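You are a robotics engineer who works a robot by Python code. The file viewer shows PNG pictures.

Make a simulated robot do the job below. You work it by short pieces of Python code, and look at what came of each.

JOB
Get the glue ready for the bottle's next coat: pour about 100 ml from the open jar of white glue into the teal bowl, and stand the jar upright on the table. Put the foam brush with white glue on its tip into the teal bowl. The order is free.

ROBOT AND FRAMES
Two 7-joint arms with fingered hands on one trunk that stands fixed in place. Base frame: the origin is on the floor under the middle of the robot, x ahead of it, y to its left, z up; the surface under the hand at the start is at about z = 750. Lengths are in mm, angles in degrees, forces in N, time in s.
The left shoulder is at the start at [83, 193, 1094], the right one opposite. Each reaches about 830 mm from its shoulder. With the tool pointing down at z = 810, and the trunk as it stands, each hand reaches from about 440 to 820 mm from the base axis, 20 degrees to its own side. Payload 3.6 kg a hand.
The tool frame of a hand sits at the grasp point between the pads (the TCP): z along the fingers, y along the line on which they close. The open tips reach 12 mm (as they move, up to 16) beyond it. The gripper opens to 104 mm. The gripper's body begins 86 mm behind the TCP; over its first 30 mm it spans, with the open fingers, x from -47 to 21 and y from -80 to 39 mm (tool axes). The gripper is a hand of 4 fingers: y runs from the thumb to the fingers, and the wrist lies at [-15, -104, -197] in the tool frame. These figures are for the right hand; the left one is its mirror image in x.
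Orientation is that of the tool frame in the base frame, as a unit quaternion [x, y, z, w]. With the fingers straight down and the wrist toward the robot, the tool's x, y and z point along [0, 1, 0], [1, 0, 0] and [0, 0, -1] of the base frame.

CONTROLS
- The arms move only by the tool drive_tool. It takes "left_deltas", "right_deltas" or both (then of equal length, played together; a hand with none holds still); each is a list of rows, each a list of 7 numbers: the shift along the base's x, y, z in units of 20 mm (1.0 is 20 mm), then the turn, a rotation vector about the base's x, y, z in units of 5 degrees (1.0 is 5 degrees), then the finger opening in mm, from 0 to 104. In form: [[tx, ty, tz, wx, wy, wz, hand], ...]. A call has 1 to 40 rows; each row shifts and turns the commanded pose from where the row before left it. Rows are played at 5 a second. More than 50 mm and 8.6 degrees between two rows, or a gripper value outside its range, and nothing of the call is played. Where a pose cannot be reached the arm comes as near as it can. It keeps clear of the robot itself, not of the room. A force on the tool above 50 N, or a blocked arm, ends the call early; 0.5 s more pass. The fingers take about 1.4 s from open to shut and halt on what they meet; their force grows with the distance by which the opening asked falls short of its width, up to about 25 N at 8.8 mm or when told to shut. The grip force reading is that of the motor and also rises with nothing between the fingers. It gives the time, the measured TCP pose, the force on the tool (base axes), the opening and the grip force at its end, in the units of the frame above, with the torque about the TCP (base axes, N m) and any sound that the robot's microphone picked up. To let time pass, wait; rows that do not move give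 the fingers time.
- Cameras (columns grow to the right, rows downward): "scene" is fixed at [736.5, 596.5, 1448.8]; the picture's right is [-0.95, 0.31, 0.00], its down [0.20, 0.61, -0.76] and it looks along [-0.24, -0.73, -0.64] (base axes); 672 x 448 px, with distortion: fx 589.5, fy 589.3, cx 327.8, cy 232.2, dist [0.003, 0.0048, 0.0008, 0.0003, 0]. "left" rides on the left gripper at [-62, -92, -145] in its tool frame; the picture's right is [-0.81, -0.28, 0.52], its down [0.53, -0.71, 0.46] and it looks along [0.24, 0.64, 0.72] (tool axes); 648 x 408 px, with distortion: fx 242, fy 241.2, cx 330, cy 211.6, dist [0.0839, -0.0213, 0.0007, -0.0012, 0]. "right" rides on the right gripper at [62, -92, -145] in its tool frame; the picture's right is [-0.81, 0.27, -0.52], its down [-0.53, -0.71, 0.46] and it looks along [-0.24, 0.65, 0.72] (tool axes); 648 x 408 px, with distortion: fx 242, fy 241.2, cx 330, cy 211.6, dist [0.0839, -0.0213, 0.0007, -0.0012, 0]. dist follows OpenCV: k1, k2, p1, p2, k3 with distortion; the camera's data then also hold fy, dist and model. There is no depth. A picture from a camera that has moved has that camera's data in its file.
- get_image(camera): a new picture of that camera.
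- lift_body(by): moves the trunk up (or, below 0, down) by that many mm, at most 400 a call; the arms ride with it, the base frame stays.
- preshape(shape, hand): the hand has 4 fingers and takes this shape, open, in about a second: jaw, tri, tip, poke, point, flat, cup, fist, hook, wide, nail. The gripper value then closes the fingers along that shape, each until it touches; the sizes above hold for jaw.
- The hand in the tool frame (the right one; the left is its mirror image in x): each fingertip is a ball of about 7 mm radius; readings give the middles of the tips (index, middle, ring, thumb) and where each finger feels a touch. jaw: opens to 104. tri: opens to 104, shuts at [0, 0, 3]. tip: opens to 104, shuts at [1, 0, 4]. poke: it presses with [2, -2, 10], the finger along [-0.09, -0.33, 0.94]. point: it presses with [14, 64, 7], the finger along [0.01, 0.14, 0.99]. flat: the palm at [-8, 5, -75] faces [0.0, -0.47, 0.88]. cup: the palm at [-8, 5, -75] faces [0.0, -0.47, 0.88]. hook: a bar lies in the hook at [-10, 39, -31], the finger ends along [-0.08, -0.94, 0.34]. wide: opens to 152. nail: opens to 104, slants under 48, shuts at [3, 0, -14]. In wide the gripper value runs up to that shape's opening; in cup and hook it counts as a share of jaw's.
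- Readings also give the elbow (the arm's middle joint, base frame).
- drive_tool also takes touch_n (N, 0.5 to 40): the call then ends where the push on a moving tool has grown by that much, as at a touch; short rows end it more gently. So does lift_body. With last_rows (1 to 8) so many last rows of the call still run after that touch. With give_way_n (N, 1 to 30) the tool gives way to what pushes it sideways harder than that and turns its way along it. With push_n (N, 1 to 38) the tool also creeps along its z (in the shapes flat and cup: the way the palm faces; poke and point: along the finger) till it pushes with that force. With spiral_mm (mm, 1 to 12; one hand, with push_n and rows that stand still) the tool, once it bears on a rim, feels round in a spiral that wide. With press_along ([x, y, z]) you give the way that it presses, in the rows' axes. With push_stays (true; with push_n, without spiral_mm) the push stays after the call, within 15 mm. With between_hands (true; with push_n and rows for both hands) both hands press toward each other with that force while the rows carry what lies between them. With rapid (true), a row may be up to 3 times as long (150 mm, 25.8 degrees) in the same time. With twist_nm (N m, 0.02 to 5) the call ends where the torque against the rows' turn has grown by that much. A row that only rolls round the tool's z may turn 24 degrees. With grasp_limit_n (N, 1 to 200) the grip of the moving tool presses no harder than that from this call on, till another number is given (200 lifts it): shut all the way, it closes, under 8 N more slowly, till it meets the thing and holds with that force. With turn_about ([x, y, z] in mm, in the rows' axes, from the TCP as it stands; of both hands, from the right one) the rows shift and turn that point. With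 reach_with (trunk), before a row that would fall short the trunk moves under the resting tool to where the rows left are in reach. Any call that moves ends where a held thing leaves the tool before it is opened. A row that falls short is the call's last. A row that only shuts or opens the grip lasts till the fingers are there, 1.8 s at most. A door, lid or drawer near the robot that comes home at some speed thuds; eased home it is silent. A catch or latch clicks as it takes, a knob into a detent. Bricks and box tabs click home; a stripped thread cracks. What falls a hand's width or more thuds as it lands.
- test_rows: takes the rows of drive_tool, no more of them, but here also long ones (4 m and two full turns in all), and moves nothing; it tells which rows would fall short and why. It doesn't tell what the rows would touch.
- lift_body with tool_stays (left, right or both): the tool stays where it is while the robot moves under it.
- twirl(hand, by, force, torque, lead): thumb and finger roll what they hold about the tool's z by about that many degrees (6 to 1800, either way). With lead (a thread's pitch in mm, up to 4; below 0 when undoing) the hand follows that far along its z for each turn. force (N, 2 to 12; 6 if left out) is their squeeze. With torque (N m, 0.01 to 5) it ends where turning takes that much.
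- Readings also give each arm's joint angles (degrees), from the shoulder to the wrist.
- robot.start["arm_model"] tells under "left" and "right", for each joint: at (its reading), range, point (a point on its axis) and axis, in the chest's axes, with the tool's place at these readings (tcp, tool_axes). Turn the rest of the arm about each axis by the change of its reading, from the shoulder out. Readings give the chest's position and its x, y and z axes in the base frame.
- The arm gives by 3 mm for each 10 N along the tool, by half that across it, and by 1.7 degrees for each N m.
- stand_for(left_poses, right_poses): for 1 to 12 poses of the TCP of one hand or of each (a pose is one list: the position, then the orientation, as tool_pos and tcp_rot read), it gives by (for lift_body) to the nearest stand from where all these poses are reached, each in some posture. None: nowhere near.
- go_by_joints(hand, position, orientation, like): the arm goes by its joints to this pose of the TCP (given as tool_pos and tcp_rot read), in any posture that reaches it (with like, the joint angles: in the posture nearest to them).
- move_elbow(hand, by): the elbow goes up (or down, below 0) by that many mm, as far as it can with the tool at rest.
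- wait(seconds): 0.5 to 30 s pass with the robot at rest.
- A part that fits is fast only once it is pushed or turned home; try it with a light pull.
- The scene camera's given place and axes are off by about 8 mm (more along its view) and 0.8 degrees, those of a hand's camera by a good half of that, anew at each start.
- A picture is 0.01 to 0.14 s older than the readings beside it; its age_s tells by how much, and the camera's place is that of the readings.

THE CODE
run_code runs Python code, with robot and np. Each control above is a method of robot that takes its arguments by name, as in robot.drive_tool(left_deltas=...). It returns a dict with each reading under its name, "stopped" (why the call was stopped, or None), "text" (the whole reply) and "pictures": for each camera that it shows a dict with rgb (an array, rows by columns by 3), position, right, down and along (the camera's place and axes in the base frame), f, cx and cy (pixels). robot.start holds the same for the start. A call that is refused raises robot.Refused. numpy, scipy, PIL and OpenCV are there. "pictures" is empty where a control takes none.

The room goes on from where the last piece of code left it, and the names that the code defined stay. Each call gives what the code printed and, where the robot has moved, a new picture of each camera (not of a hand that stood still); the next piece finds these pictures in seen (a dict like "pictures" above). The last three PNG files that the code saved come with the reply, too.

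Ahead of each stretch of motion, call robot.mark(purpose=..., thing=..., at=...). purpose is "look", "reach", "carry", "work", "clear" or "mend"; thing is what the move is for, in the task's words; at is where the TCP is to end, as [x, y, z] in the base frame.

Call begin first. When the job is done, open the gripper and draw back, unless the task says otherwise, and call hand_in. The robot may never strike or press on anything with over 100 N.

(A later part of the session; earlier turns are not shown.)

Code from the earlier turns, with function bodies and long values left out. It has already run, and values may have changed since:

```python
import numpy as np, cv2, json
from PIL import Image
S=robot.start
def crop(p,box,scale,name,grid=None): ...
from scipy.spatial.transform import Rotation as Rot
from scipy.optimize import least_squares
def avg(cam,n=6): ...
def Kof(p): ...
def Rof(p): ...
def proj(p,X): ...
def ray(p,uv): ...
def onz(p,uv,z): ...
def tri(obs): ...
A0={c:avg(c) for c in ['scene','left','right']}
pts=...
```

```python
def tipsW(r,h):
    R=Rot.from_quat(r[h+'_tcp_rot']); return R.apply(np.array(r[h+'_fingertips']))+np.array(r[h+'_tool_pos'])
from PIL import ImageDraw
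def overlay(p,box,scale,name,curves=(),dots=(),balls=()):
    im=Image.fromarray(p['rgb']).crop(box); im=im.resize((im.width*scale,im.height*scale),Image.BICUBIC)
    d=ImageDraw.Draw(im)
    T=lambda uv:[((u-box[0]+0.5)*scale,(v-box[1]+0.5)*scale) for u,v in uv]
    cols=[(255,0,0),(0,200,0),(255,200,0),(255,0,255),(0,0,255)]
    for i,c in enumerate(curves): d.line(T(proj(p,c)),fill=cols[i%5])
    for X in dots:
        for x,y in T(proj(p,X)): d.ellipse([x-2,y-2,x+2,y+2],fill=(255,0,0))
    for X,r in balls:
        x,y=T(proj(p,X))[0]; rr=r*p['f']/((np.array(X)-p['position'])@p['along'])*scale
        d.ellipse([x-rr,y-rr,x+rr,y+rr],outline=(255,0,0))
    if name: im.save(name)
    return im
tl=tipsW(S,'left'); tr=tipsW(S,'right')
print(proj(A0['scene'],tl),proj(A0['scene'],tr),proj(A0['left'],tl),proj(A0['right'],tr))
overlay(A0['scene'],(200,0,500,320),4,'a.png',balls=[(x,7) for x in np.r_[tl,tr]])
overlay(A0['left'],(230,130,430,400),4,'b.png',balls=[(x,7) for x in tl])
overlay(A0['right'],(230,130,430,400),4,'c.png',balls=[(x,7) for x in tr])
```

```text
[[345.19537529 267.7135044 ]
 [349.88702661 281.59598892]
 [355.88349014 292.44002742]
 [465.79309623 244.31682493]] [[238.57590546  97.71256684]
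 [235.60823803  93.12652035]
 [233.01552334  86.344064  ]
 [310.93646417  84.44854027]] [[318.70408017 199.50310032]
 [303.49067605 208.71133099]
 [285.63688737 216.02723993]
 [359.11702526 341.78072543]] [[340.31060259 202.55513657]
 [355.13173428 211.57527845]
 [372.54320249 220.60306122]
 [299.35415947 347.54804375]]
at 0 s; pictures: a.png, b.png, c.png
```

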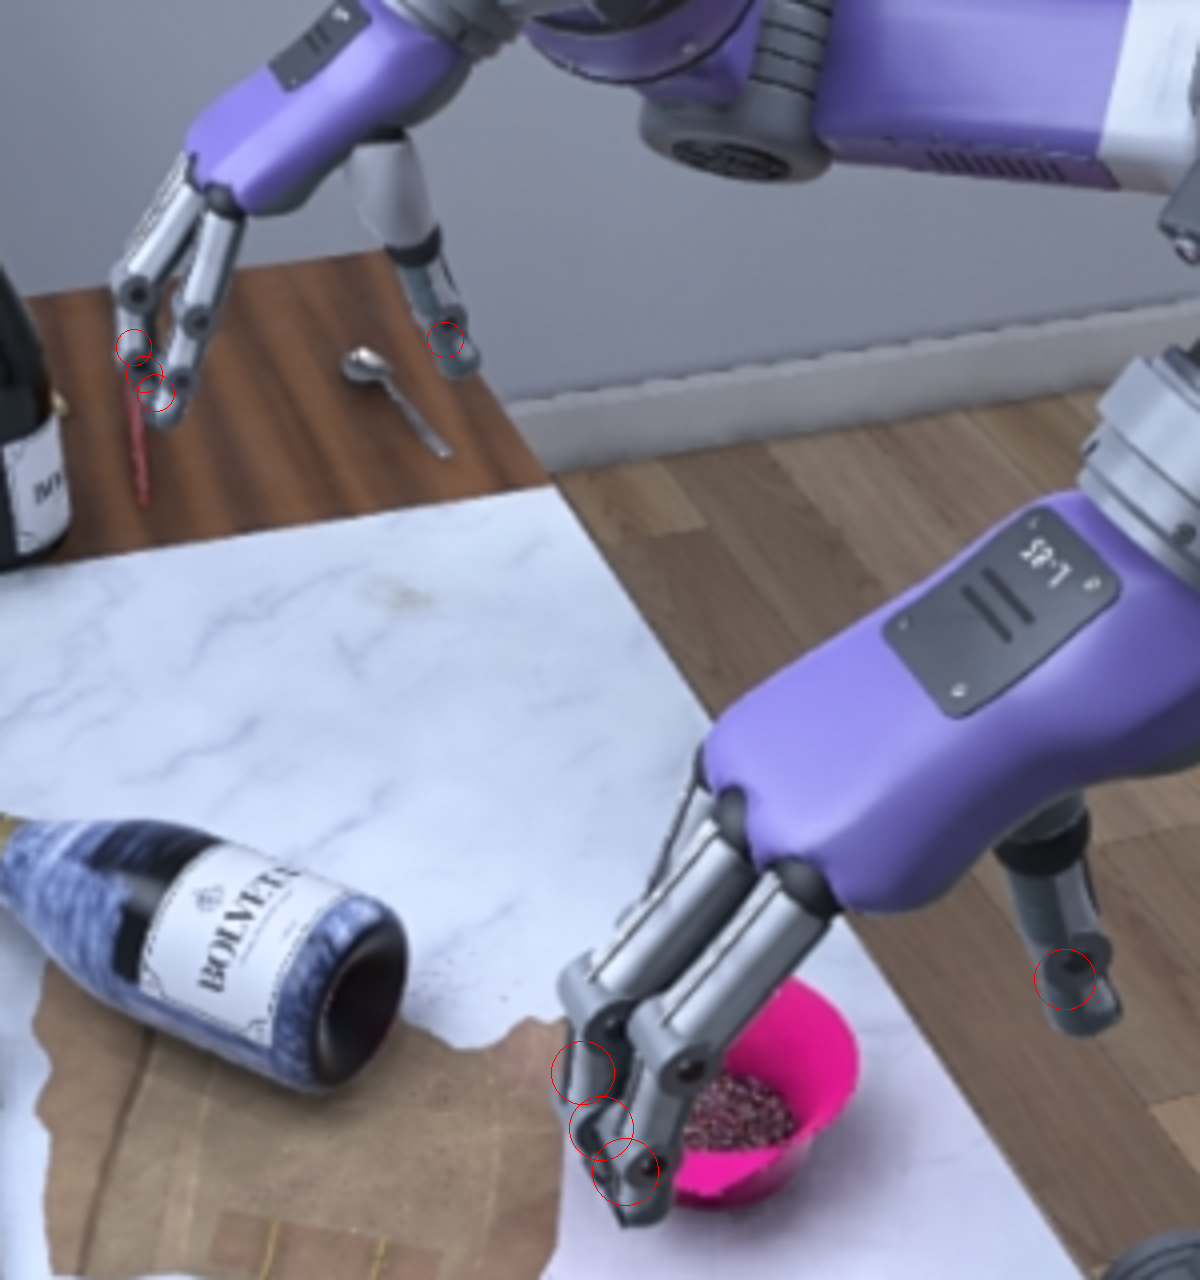

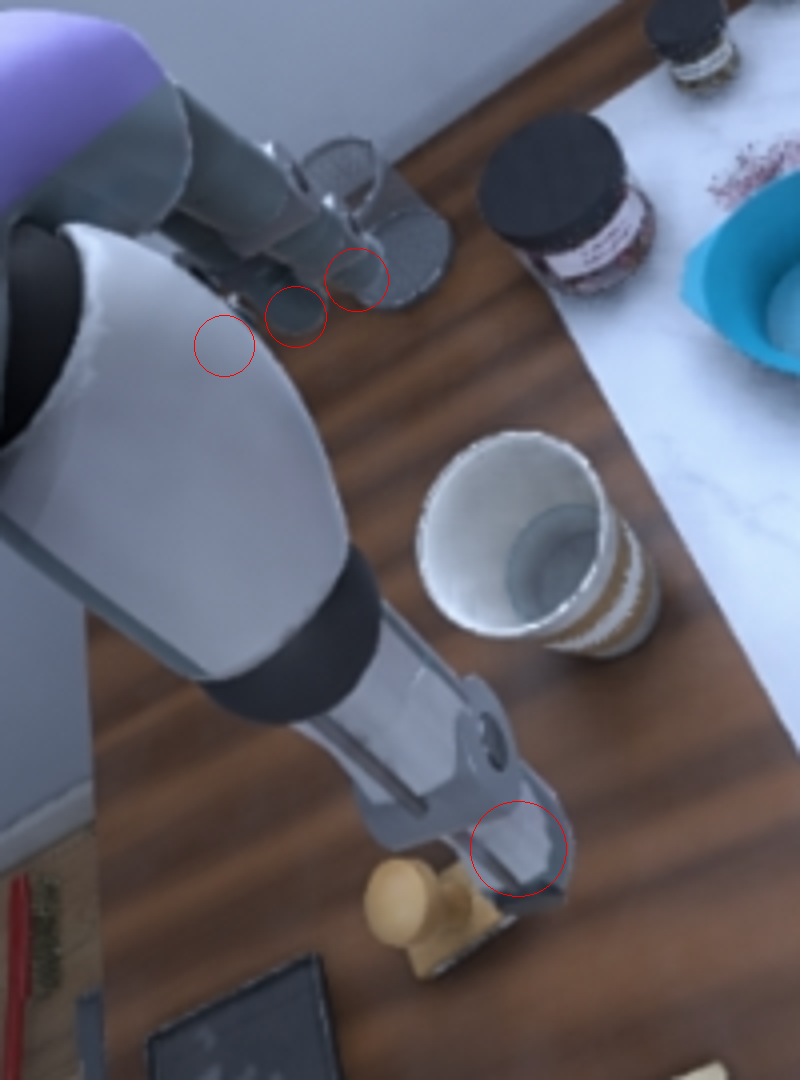

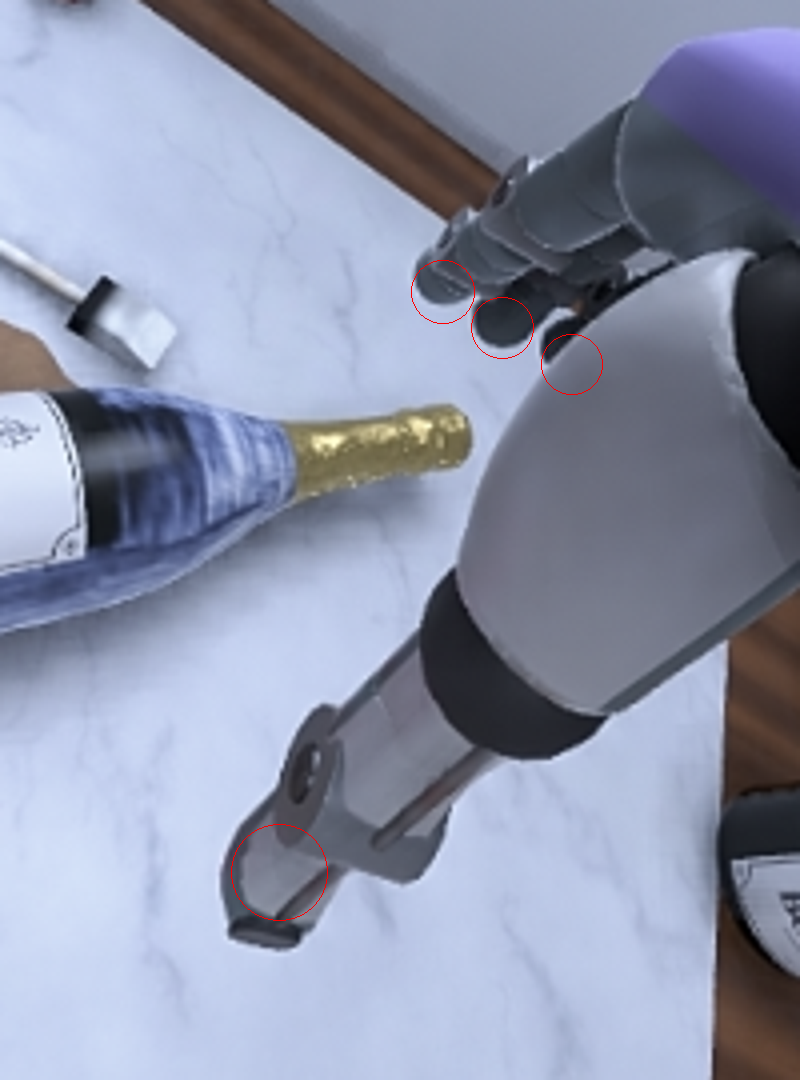

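```python
def adj(p,d):
    # d: 3 rot (deg, camera axes), 3 shift (camera axes)
    q=dict(p); R=Rof(p); Rn=Rot.from_rotvec(np.radians(d[:3])).as_matrix()@R
    q['right'],q['down'],q['along']=Rn; q['position']=p['position']+np.array(d[3:])@R
    return q
cams=['scene','left','right']
names=list(pts)
flat=['pc1','pc2','sp1','sp2','cordA','cordB']
flatoff=dict(pc1=.5,pc2=.5,sp1=.7,sp2=.7,cordA=1.5,cordB=1.5)
known=[('scene',tl[3],(470,250.5)),('scene',tl[2],(358,298)),('scene',tr[3],(313.3,88.3)),('scene',tr[0],(240.3,101)),
 ('left',tl[0],(319.5,198)),('left',tl[1],(303.5,206.5)),('left',tl[3],(360,341.5)),
 ('right',tr[0],(340.3,199.5)),('right',tr[1],(355,209)),('right',tr[3],(298,347.5))]
circ={
 'bowlrim':dict(scene=[(235,352),(210,357.3),(195,368),(186,382),(183.8,397),(188,410),(255,356),(268,366),(274.8,383),(271,400),(260,414.5),(245,423.5)],
   left=[(445,169.2),(430,172),(418,179),(460,172.3),(470,180),(474.3,192),(471,204),(462,214.5),(450,221),(437,223.7),(422,221.3),(412,215)],
   right=[(90,66.3),(105,73),(120,84),(127.7,100),(122,114),(108,121),(90,124),(70,123.6),(50,119.5),(30,112),(12,100),(1,88),(5,66.5)]),
 'bowlbot':dict(scene=[(235,384.8),(220,388),(208,398),(203.5,410),(250,387.5),(259,394),(263,402)],
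   left=[(445,190.2),(432,193),(424,200),(420.7,209),(456,192.5),(463,198)],
   right=[(65,94.3),(50,96),(38,102),(80,96),(95,101),(106,108),(111,114)]),
 'jarrim':dict(scene=[(330,321.5),(318,324.5),(309,333),(306.5,343),(310,354),(320,362),(332,364.5),(345,360.5),(353,352),(355.5,341),(351,330),(342,323.7)],
   left=[(497,226),(485,228.3),(475,234.5),(470.3,245),(472,255),(479,265),(490,271.2),(503,273.8),(517,271.8),(527,264),(531.5,252),(528,240),(519,232),(508,227.3)]),
}
c0={'bowlrim':[735,120,808,65],'bowlbot':[735,120,760,45],'jarrim':[600,150,840,33]}
def circres(p,uvs,c):
    X=onz(p,uvs,c[2]); dist=np.linalg.norm(X-p['position'],axis=1)
    return (np.linalg.norm(X[:,:2]-c[:2],axis=1)-c[3])*p['f']/dist
def res(x):
    C={c:adj(A0[c],x[6*i:6*i+6]) for i,c in enumerate(cams)}
    r=[]
    r+=list(x[0:3]/0.6)+list(x[3:6]/np.array([5,5,9]))
    for i in (1,2): r+=list(x[6*i:6*i+3]/0.4)+list(x[6*i+3:6*i+6]/np.array([3,3,4]))
    zt=x[18]; r.append((zt-750)/10)
    X=x[19:19+3*len(names)].reshape(-1,3)
    for k,Xi in zip(names,X):
        for c,uv in pts[k].items(): r+=list((proj(C[c],Xi)[0]-uv)/0.6)
        if k in flat: r.append((Xi[2]-zt-flatoff[k])/0.7)
    for c,Xi,uv in known: r+=list((proj(C[c],Xi)[0]-uv)/2.0)
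    cc=x[19+3*len(names):].reshape(-1,4)
    for k,ci in zip(circ,cc):
        for c,uvs in circ[k].items(): r+=list(circres(C[c],uvs,ci)/0.7)
    r+=list((cc[0,:2]-cc[1,:2])/0.7)
    return np.array(r)
x0=np.r_[np.zeros(18),755,np.concatenate([tri([(A0[c],uv) for c,uv in pts[k].items()])[0] for k in names]),np.concatenate([c0[k] for k in circ])]
sol=least_squares(res,x0); x=sol.x
cov=np.linalg.inv(sol.jac.T@sol.jac); sd=np.sqrt(np.diag(cov))
print(sol.cost,len(sol.fun)); print(x[:18].reshape(3,6).round(2),x[18],sd[18])
for k,Xi,s in zip(names,x[19:19+3*len(names)].reshape(-1,3),sd[19:19+3*len(names)].reshape(-1,3)): print(k,Xi.round(1),s.round(1))
for k,ci,s in zip(circ,x[19+3*len(names):].reshape(-1,4),sd[19+3*len(names):].reshape(-1,4)): print(k,ci.round(1),s.round(1))
D={c:x[6*i:6*i+6] for i,c in enumerate(cams)}
C0={c:adj(A0[c],D[c]) for c in cams}
```

```text
35.58446796190741 196
[[-0.12 -0.09  0.15 -3.65 -3.88  1.11]
 [ 0.39  0.09 -0.4   0.14  0.13  1.01]
 [ 0.15 -0.21  0.06 -0.26  1.51  4.02]] 755.4556185493902 2.395731935132425
cordA [627.9 -49.6 757.7] [1.6 1.2 2.4]
cordB [588.8 -28.6 757. ] [1.4 1.2 2.4]
pc1 [717.5 -50.5 756. ] [1.9 1.3 2.5]
pc2 [552.7  32.4 755.6] [1.4 1.3 2.4]
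sp1 [599.4 -37.1 756.2] [1.5 1.2 2.4]
sp2 [576.   -1.6 755.7] [1.4 1.2 2.4]
hend [740.8 -50.1 756.5] [2.  1.4 2.8]
tab1 [743.7 186.7 804.6] [1.9 1.3 2.4]
tab2 [766.3 170.2 803.8] [2.  1.3 2.4]
tipfar [ 747.7 -198.8  760.9] [2.2 1.9 3.1]
tipnear [ 721.9 -198.4  759.4] [2.1 1.8 3.1]
junc [ 736.  -154.8  760. ] [2.2 2.3 3.5]
bowlrim [717.8 120.1 804.5  58.5] [1.8 1.1 2.2 0.4]
bowlbot [717.8 120.6 756.   40.4] [1.9 1.3 2.9 0.7]
jarrim [576.2 109.4 830.9  34.6] [1.2 1.1 2.  0.3]
at 0 s; pictures: none, as the robot has not moved
```

```python
def circle(c,r,z,n=72):
    a=np.linspace(0,2*np.pi,n+1); return np.c_[c[0]+r*np.cos(a),c[1]+r*np.sin(a),np.full(n+1,z)]
J=np.array([576.2,109.4]); B=np.array([717.8,120.2])
cur=[circle(J,34.6,830.9),circle(J,37.5,815),circle(J,37.5,760),circle(J,35,806)]
i1=overlay(C0['scene'],(295,312,370,408),10,None,cur)
crop(C0['scene'],(295,312,370,408),10,'t.png',10); i0=Image.open('t.png')
im=Image.new('RGB',(1500,960)); im.paste(i0,(0,0)); im.paste(i1,(750,0)); im.save('a.png')
i1=overlay(C0['left'],(462,218,540,298),10,None,cur)
crop(C0['left'],(462,218,540,298),10,'t.png',10); i0=Image.open('t.png')
im=Image.new('RGB',(1560,800)); im.paste(i0,(0,0)); im.paste(i1,(780,0)); im.save('b.png')
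overlay(C0['right'],(0,110,60,220),8,'c.png',cur)
```

```text
at 0 s; pictures: t.png, b.png, c.png
```

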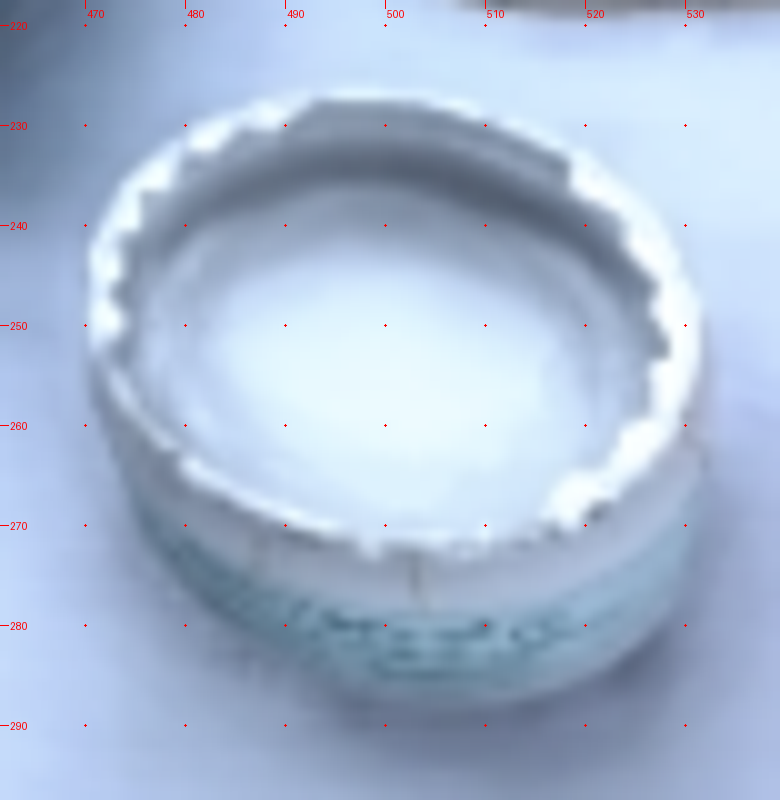

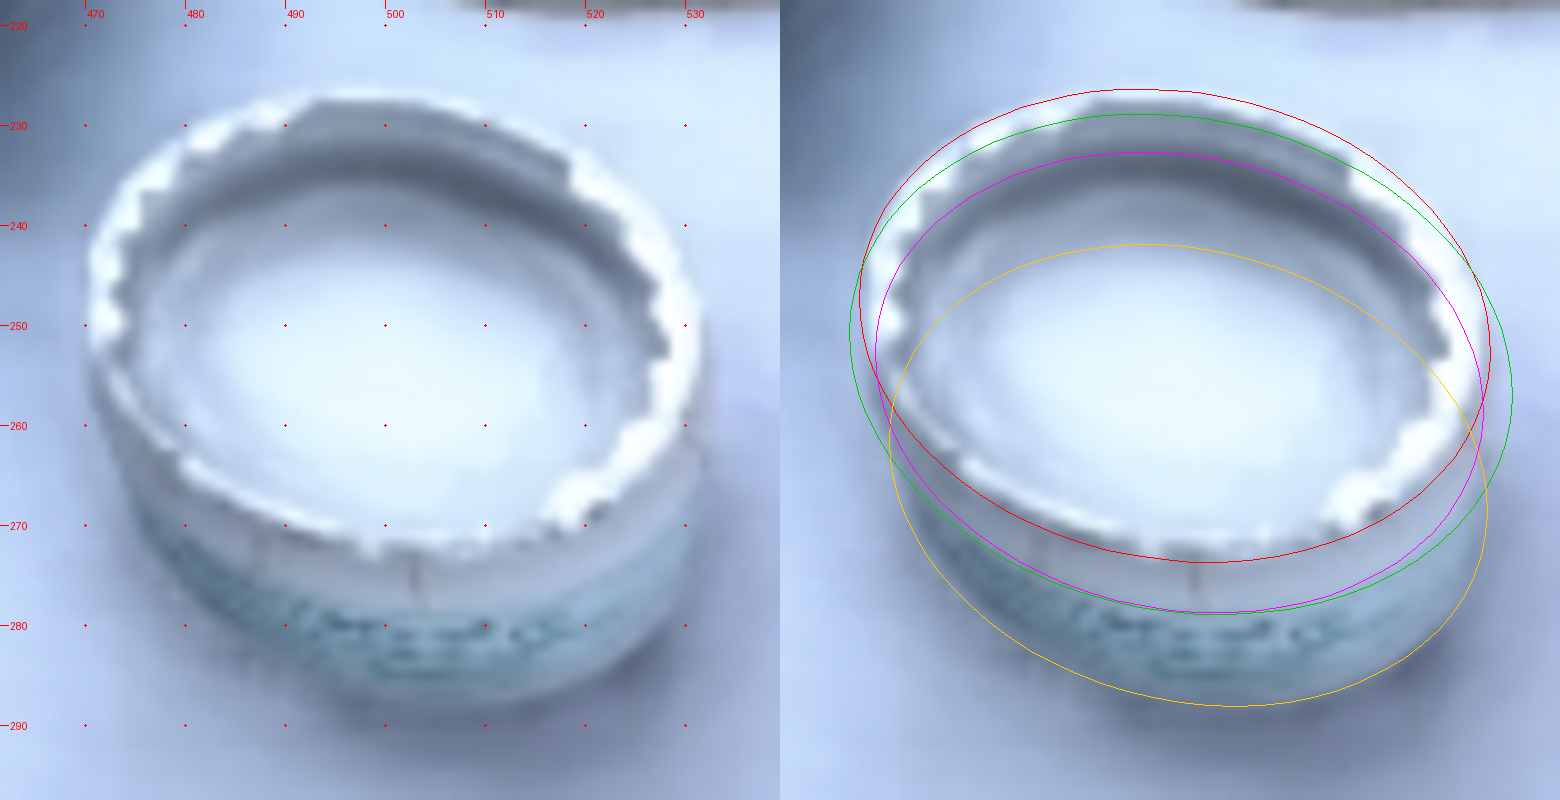

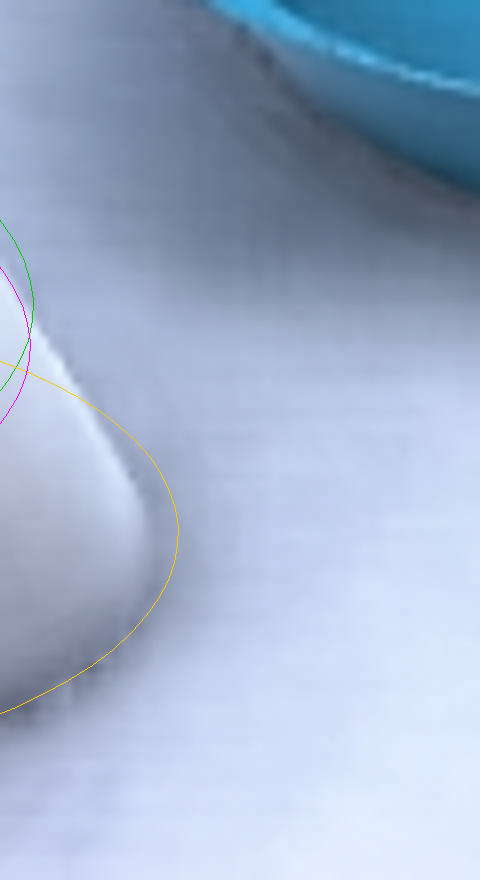

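View /workdir/runs/start0/a.png

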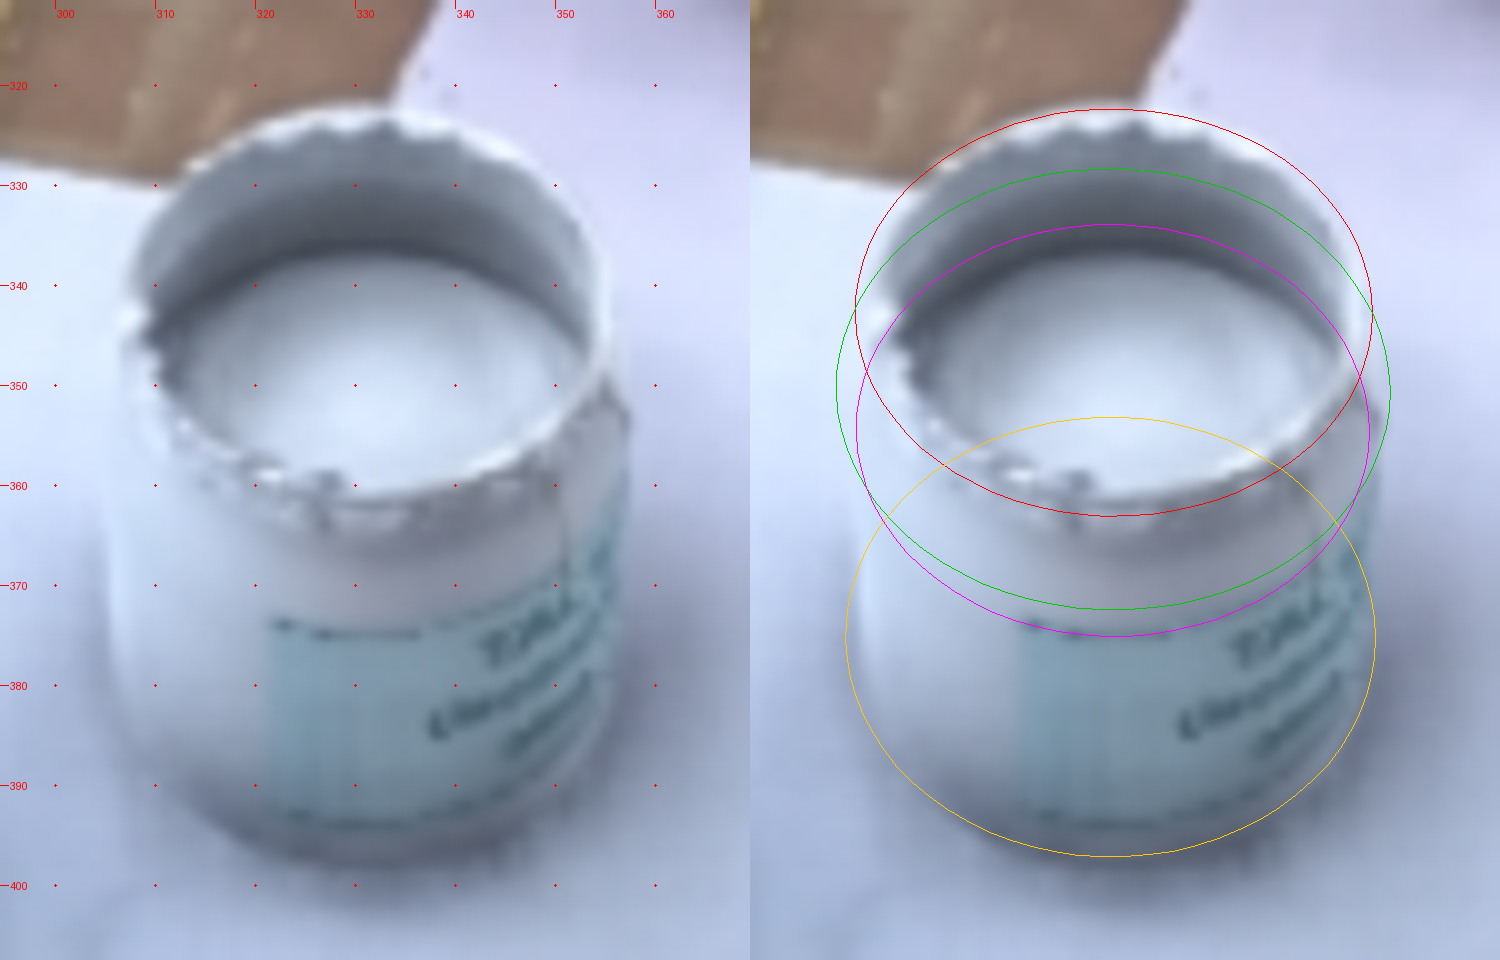

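```python
sc,lc,rc=C0['scene'],C0['left'],C0['right']
ZT=754.
print('cup rim far edge',tri([(sc,(322,437)),(lc,(381,254))]))
for z in (840,860,880): print('cup rim',z,onz(lc,[(334.5,265),(358,238),(382,262),(360,289)],z).round(),onz(sc,[(322,437)],z).round())
print('cup base',onz(lc,[(382,294),(394,280)],ZT).round())
print('lid',onz(sc,[(452,390),(425,390),(480,392)],ZT+12).round())
print('pink',onz(sc,[(414,265),(398,244),(378,298)],803).round(),onz(rc,[(77,320),(30,282),(40,385)],803).round())
print('table edge',onz(sc,[(338,121),(535,416)],ZT).round())
print('bottle',onz(sc,[(290,251),(160,197)],ZT+43).round())
print('glitter jar',onz(lc,[(367,173)],ZT+80).round(),onz(lc,[(378,190)],ZT).round())
print('white thing',onz(sc,[(435,445)],ZT).round(),onz(sc,[(435,445)],ZT+80).round(),onz(lc,[(410,396),(380,406)],ZT).round())
print('stamp',onz(lc,[(340,367)],ZT).round())
def Rtool(az,pitch):
    a,p=np.radians([az,pitch]); z=np.array([np.cos(a)*np.cos(p),np.sin(a)*np.cos(p),-np.sin(p)]); y=np.array([-np.sin(a),np.cos(a),0]); x=np.cross(y,z)
    return Rot.from_matrix(np.c_[x,y,z])
def pose(p,R): return list(map(float,p))+list(map(float,R.as_quat()))
def rows_from(p0,R0,poses):
    rows=[]
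    for p,R,g in poses:
        rows.append(list((np.array(p)-p0)/20)+list(np.degrees((R*R0.inv()).as_rotvec())/5)+[float(g)]); p0=np.array(p,float);R0=R
    return [[float(v) for v in r] for r in rows]
pL=np.array(S['left_tool_pos']);RL=Rot.from_quat(S['left_tcp_rot'])
pR=np.array(S['right_tool_pos']);RR=Rot.from_quat(S['right_tcp_rot'])
for az in (-30,-45,-60,-75):
    d=np.array([np.cos(np.radians(az)),np.sin(np.radians(az)),0])
    Rg=Rtool(az,25); g=np.r_[J,797]+6*d
    ps=[(g-80*Rg.apply([0,0,1])+[0,0,20],Rg,104),(g,Rg,104),(g+[0,0,70],Rg,70),(np.r_[B,875]-60*d,Rtool(az,70),70),(np.r_[B,860]-60*d,Rtool(az,105),70)]
    r=robot.test_rows(left_deltas=rows_from(pL,RL,ps)); print(az,r['text'])
```

```text
cup rim far edge (array([637.11452752, 256.20498142, 864.6978133 ]), [array([-1.9, -1.1]), array([-0.2,  1.4])])
cup rim 840 [[680. 350. 840.]
 [704. 286. 840.]
 [638. 264. 840.]
 [615. 320. 840.]] [[631. 244. 840.]]
cup rim 860 [[668. 342. 860.]
 [691. 280. 860.]
 [628. 260. 860.]
 [606. 313. 860.]] [[635. 255. 860.]]
cup rim 880 [[657. 334. 880.]
 [679. 275. 880.]
 [619. 256. 880.]
 [598. 306. 880.]] [[638. 267. 880.]]
cup base [[620. 310. 754.]
 [633. 276. 754.]]
lid [[427. 189. 766.]
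 [462. 178. 766.]
 [392. 203. 766.]]
pink [[393. -21. 803.]
 [397. -76. 803.]
 [475.  29. 803.]] [[ 487.  -87.  803.]
 [ 502.  -32.  803.]
 [ 437. -102.  803.]]
table edge [[ 332. -579.  754.]
 [ 335.  253.  754.]]
bottle [[ 572. -121.  797.]
 [ 762. -339.  797.]]
glitter jar [[841. 207. 834.]] [[848. 210. 754.]]
white thing [[481. 250. 754.]] [[511. 289. 834.]] [[467. 336. 754.]
 [469. 389. 754.]]
stamp [[540. 442. 754.]]
-30 every row is in reach
left fingertips at the last pose, as now bent (base frame): [[698.0, 198.0, 855.0], [684.0, 208.0, 859.0], [672.0, 216.0, 867.0], [635.0, 100.0, 858.0]]
-45 every row is in reach
left fingertips at the last pose, as now bent (base frame): [[719.0, 201.0, 855.0], [708.0, 213.0, 859.0], [698.0, 225.0, 867.0], [633.0, 122.0, 858.0]]
-60 every row is in reach
left fingertips at the last pose, as now bent (base frame): [[740.0, 197.0, 855.0], [732.0, 212.0, 859.0], [725.0, 226.0, 867.0], [636.0, 144.0, 858.0]]
-75 every row is in reach
left fingertips at the last pose, as now bent (base frame): [[759.0, 189.0, 855.0], [755.0, 205.0, 859.0], [752.0, 220.0, 867.0], [644.0, 164.0, 858.0]]
at 0 s; pictures: scene
```

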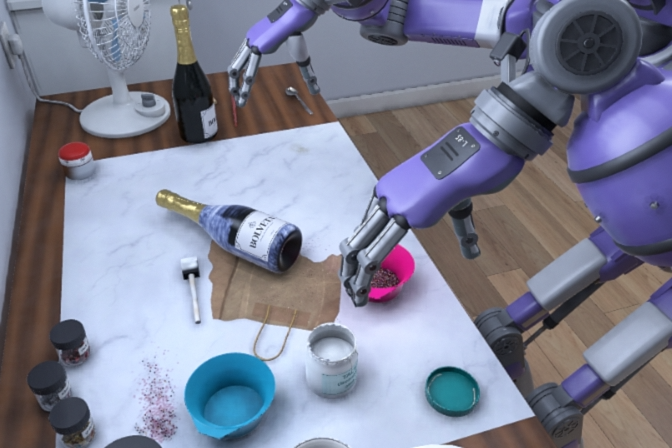

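```python
crop(sc,(380,380,560,448),7,'a.png',10)
rr=np.array([onz(sc,[(435,445)],z)[0] for z in range(754,1200,20)])
print(rr[::3].round())
overlay(lc,(200,220,648,408),3,'b.png',[rr],dots=[rr])
```

```text
[[ 481.  250.  754.]
 [ 503.  280.  814.]
 [ 525.  309.  874.]
 [ 548.  338.  934.]
 [ 570.  368.  994.]
 [ 592.  397. 1054.]
 [ 614.  427. 1114.]
 [ 636.  456. 1174.]]
at 0 s; pictures: a.png, b.png
```

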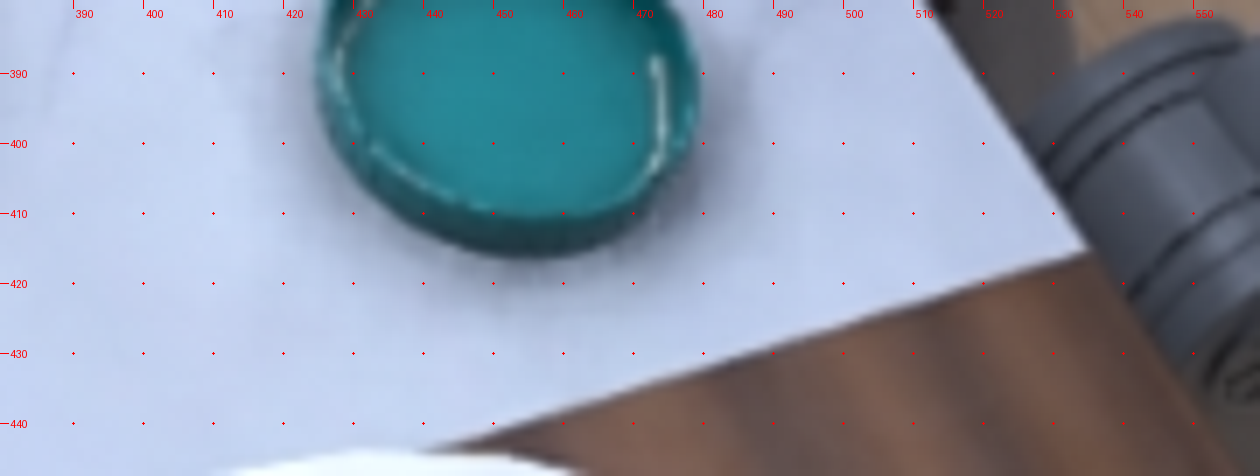

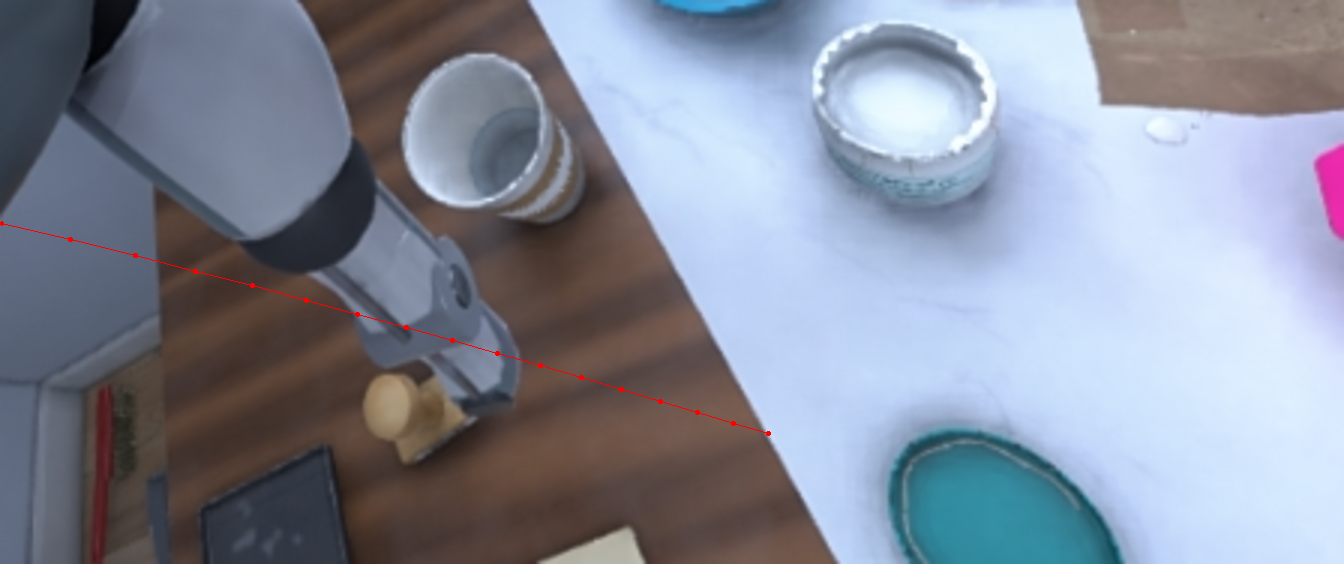

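```python
rr=np.array([onz(sc,[(435,445)],z)[0] for z in range(754,1400,20)])
overlay(lc,(0,0,648,408),2,'a.png',[rr[:26]],dots=[rr[:26]])
print(np.c_[rr,proj(lc,rr)].round()[12:])
AM=S['arm_model']
def fk(h,q,r=S):
    m=AM[h]; Rc=np.array(r['chest axes']).T; pc=np.array(r['chest position'])
    R=Rot.identity(); t=np.zeros(3); P=[]
    for i in range(7):
        a=np.array(m['axis'][i]);a=a/np.linalg.norm(a); p=np.array(m['point'][i])
        P.append(R.apply(p)+t)
        Ri=Rot.from_rotvec(a*np.radians(q[i]-m['at'][i]))
        t=R.apply(p-Ri.apply(p))+t; R=R*Ri
    tcp=R.apply(m['tcp'])+t; Rt=R*Rot.from_matrix(np.array(m['tool_axes']).T)
    return Rc@tcp+pc,Rot.from_matrix(Rc)*Rt,np.array(P)@Rc.T+pc
print(fk('left',S['left_joint angles']))
def ik(h,p,R,q0,r=S,w=0.02):
    lo,hi=np.array(AM[h]['range']).T
    def f(q):
        a,b,_=fk(h,q,r); return np.r_[a-p,np.degrees((b*R.inv()).as_rotvec())*3,w*(q-q0)]
    s=least_squares(f,np.clip(q0,lo+1.1,hi-1.1),bounds=(lo+1,hi-1)); return s.x,np.linalg.norm(s.fun[:6])
def interp(p0,R0,p1,R1,n):
    rv=(R1*R0.inv()).as_rotvec()
    return [(p0+(p1-p0)*t,Rot.from_rotvec(rv*t)*R0) for t in np.arange(1,n+1)/n]
for az in (-45,-60):
    d=np.array([np.cos(np.radians(az)),np.sin(np.radians(az)),0])
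    Rg=Rtool(az,25); g=np.r_[J,797]+6*d
    ps=[(g-80*Rg.apply([0,0,1])+[0,0,20],Rg,104),(g,Rg,104),(g+[0,0,70],Rg,70),(np.r_[B,875]-60*d,Rtool(az,70),70),(np.r_[B,860]-60*d,Rtool(az,105),70)]
    q=np.array(S['left_joint angles']);p0,R0=pL,RL
    for p,R,_ in ps:
        for pp,RR_ in interp(p0,R0,p,R,6): q,e=ik('left',pp,RR_,q)
        P=fk('left',q)[2]; print(az,q.round(),round(e,1),P[3].round(),P[5].round()); p0,R0=p,R
```

```text
[[ 570.  368.  994.  284.  315.]
 [ 577.  378. 1014.  265.  310.]
 [ 585.  388. 1034.  245.  305.]
 [ 592.  397. 1054.  223.  299.]
 [ 599.  407. 1074.  200.  294.]
 [ 607.  417. 1094.  176.  288.]
 [ 614.  427. 1114.  149.  282.]
 [ 622.  437. 1134.  120.  275.]
 [ 629.  446. 1154.   89.  268.]
 [ 636.  456. 1174.   55.  260.]
 [ 644.  466. 1194.   20.  251.]
 [ 651.  476. 1214.  -19.  242.]
 [ 659.  486. 1234.  -58.  231.]
 [ 666.  496. 1254.  -96.  220.]
 [ 673.  505. 1274. -130.  208.]
 [ 681.  515. 1294. -154.  196.]
 [ 688.  525. 1314. -157.  186.]
 [ 696.  535. 1334. -119.  179.]
 [ 703.  545. 1354.  -11.  182.]
 [ 710.  554. 1374.  221.  202.]
 [ 718.  564. 1394.  669.  255.]]
(array([ 547.08202398,  246.63660492, 1089.91372817]), Rotation.from_matrix(array([[ 1.02841118e-03,  9.99999388e-01,  4.08967023e-04],
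                            [ 9.99997800e-01, -1.02766164e-03, -1.82875735e-03],
                            [-1.82833595e-03,  4.10846838e-04, -9.99998244e-01]])), array([[  83.10092   ,  124.896     , 1093.912     ],
       [  83.11452   ,  192.896     , 1093.912     ],
       [ 142.49870232,  265.04098101, 1087.56111299],
       [ 298.39652247,  420.60575912, 1092.36539988],
       [ 359.67794062,  382.43931223, 1156.76167234],
       [ 442.53139382,  262.15701793, 1287.09234484],
       [ 475.69026374,  261.99594993, 1243.19845806]]))
-45 [ 35.  46. -26. 132.  -8. -54. 128.] 0.0 [117. 408. 869.] [324. 214. 921.]
-45 [ 43.  32. -34. 115. -16. -49. 126.] 0.0 [153. 343. 828.] [376. 162. 867.]
-45 [ 49.  34. -33. 124.  -7. -60. 121.] 0.0 [181. 355. 844.] [376. 162. 937.]
-45 [ 88.  26. -43.  90.  19. -93.  85.] 0.0 [333. 312. 947.] [ 544.  146. 1055.]
-45 [ 105.    9.  -58.   54.   17. -106.   67.] 0.0 [ 385.  215. 1012.] [ 627.   63. 1054.]
-60 [ 34.  50. -17. 123.  22. -34. 102.] 0.0 [115. 425. 886.] [360. 275. 921.]
-60 [ 41.  34. -26. 111.  12. -33.  98.] 0.0 [147. 356. 834.] [396. 212. 867.]
-60 [ 47.  37. -24. 120.  17. -45.  99.] 0.0 [170. 371. 851.] [396. 212. 937.]
-60 [ 89.  31. -42.  87.  30. -82.  70.] 0.0 [326. 335. 955.] [ 557.  191. 1055.]
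-60 [104.  15. -59.  62.  21. -98.  57.] 0.0 [ 379.  248. 1007.] [ 616.   88. 1054.]
at 0 s; pictures: a.png
```

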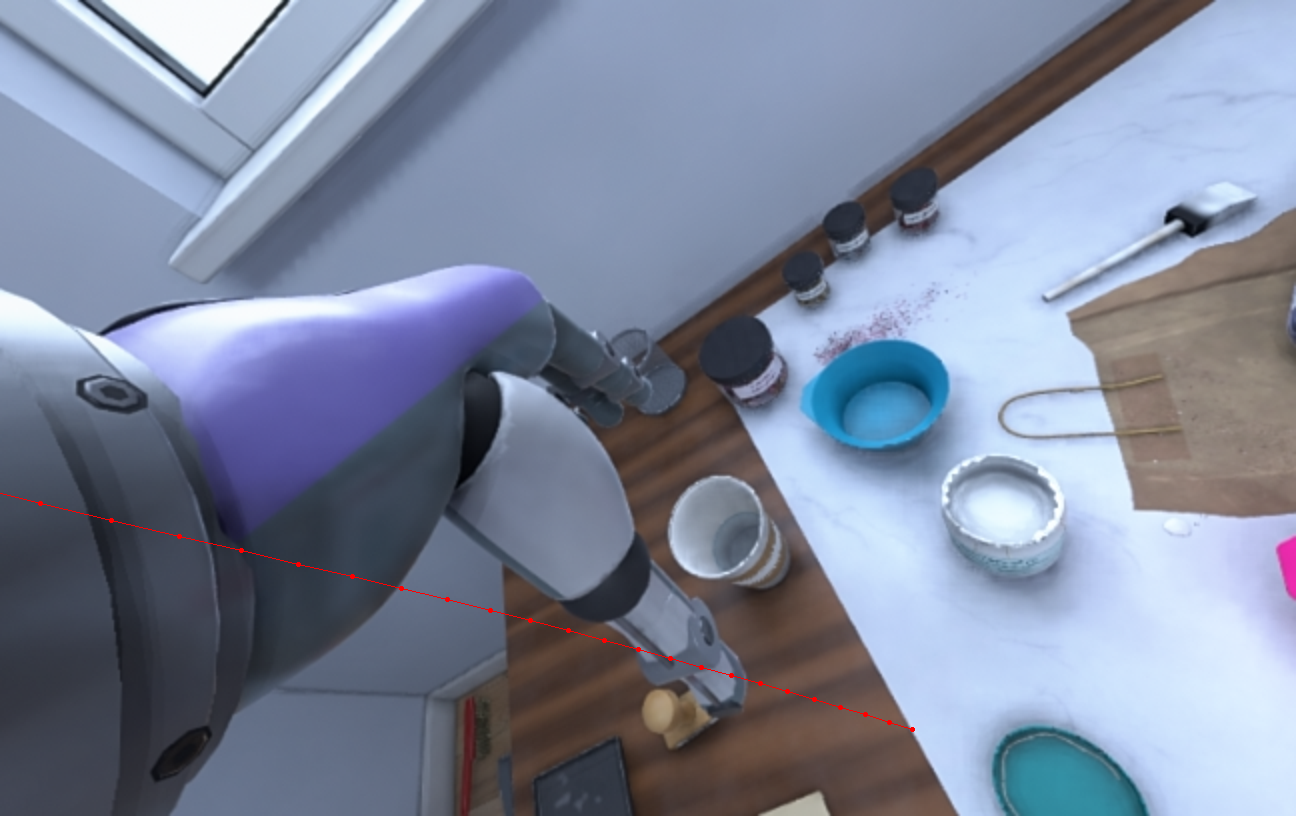

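```python
CMD={'left':[pL.copy(),RL,104.],'right':[pR.copy(),RR,104.]}
def ease(n): 
    t=np.arange(1,n+1)/n; return 0.5-0.5*np.cos(np.pi*t)
def bez(P,t):
    P=[np.array(p,float) for p in P]
    while len(P)>1: P=[a*(1-t)+b*t for a,b in zip(P[:-1],P[1:])]
    return P[0]
def slerp(R0,R1,t): return Rot.from_rotvec((R1*R0.inv()).as_rotvec()*t)*R0
def chk(rows):
    a=np.array(rows); return round(np.linalg.norm(a[:,:3],axis=1).max()*20,1),round(np.linalg.norm(a[:,3:6],axis=1).max()*5,1),len(rows)
def show(r,h):
    for k in ('time','stopped',h+'_tool_pos',h+'_tcp_rot',h+'_wrist_force',h+'_ft_torque',h+'_grip_width',h+'_finger_force',h+'_fingertips',h+'_joint angles',h+'_elbow','chest position'): print(k,r.get(k))
    print([l for l in r['text'].split('\n') if not any(l.startswith(s) for s in ('left_','right_','time','chest','trunk')) or 'touch' in l])
def go(h,poses,**kw):
    global last
    rows=rows_from(CMD[h][0],CMD[h][1],poses)
    r=robot.drive_tool(**{h+'_deltas':rows},**kw); last=r
    if r['stopped']: CMD[h]=[np.array(r[h+'_tool_pos']),Rot.from_quat(r[h+'_tcp_rot']),poses[-1][2]]
    else: CMD[h]=[np.array(poses[-1][0],float),poses[-1][1],poses[-1][2]]
    return r
def test(h,poses):
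    rows=rows_from(CMD[h][0],CMD[h][1],poses); print(chk(rows)); print(robot.test_rows(**{h+'_deltas':rows})['text'])
AZ=-50.; d=np.array([np.cos(np.radians(AZ)),np.sin(np.radians(AZ)),0])
Rg=Rtool(AZ,25); zg=Rg.apply([0,0,1])
G=np.r_[J,797]+6*d
PRE=G-65*zg
ps=[(bez([pL,(530,215,980),PRE-45*zg+[0,0,25],PRE],t),slerp(RL,Rg,min(1,t*1.05)),104) for t in ease(17)]
test('left',ps)
robot.mark(purpose='reach',thing='open jar of white glue',at=[float(v) for v in G])
r=go('left',ps); show(r,'left'); print(PRE)
```

```text
(np.float64(28.6), np.float64(7.3), 17)
every row is in reach
left fingertips at the last pose, as now bent (base frame): [[589.0, 184.0, 828.0], [586.0, 189.0, 813.0], [580.0, 198.0, 799.0], [498.0, 111.0, 823.0]]
time 3.8
stopped None
left_tool_pos [539.5, 149.4, 824.3]
left_tcp_rot [0.355, 0.764, -0.229, 0.487]
left_wrist_force [-0.5, -0.9, 0.1]
left_ft_torque [0.02, 0.01, 0.0]
left_grip_width 103.6
left_finger_force 0.0
left_fingertips [[-6.3, 57.2, 3.2], [10.9, 58.9, 3.7], [28.4, 59.9, -0.4], [-0.5, -59.0, 2.2]]
left_joint angles [39.6, 50.8, -33.6, 125.6, -9.3, -44.5, 133.7]
left_elbow [129.8, 423.9, 888.5]
chest position [66.4, 0.4, 1103.2]
["left joints allow a turn about the tool's z of: [320.0, -120.0]"]
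[542.19010361 149.9314162  824.47018701]
at 4 s; pictures: scene, left
```

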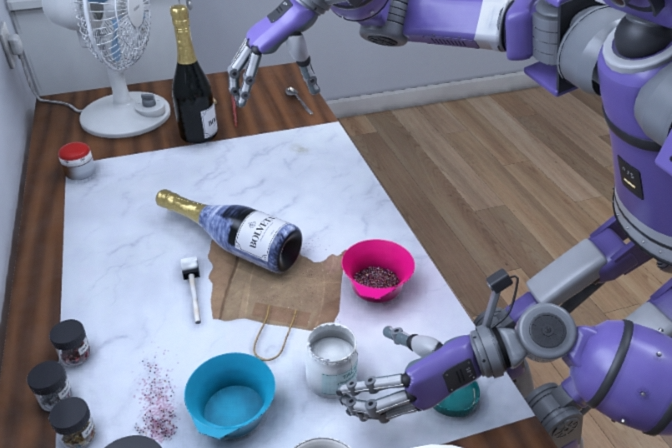

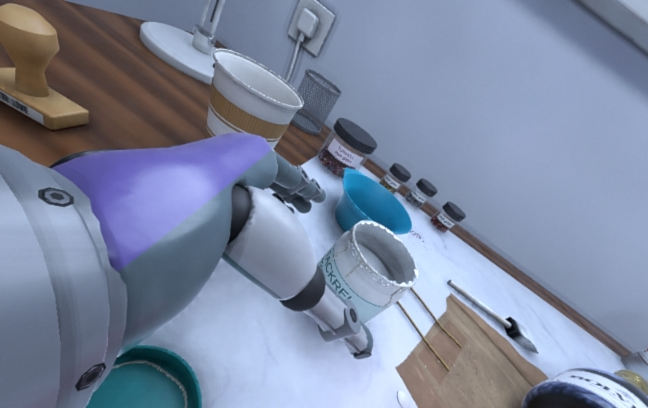

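```python
A1={'left':avg('left'),'scene':avg('scene',4)}
l1=adj(A1['left'],D['left'])
cur=[circle(J,34.3,830.9),circle(J,36.3,812),circle(J,36.3,757),circle(B,58.5,804.5),circle(B,41.5,755)]
overlay(l1,(300,150,440,340),6,'a.png',cur)
crop(l1,(300,150,440,340),6,'b.png',10)
crop(l1,(380,260,560,408),6,'c.png',10)
```

```text
at 4 s; pictures: a.png, b.png, c.png
```

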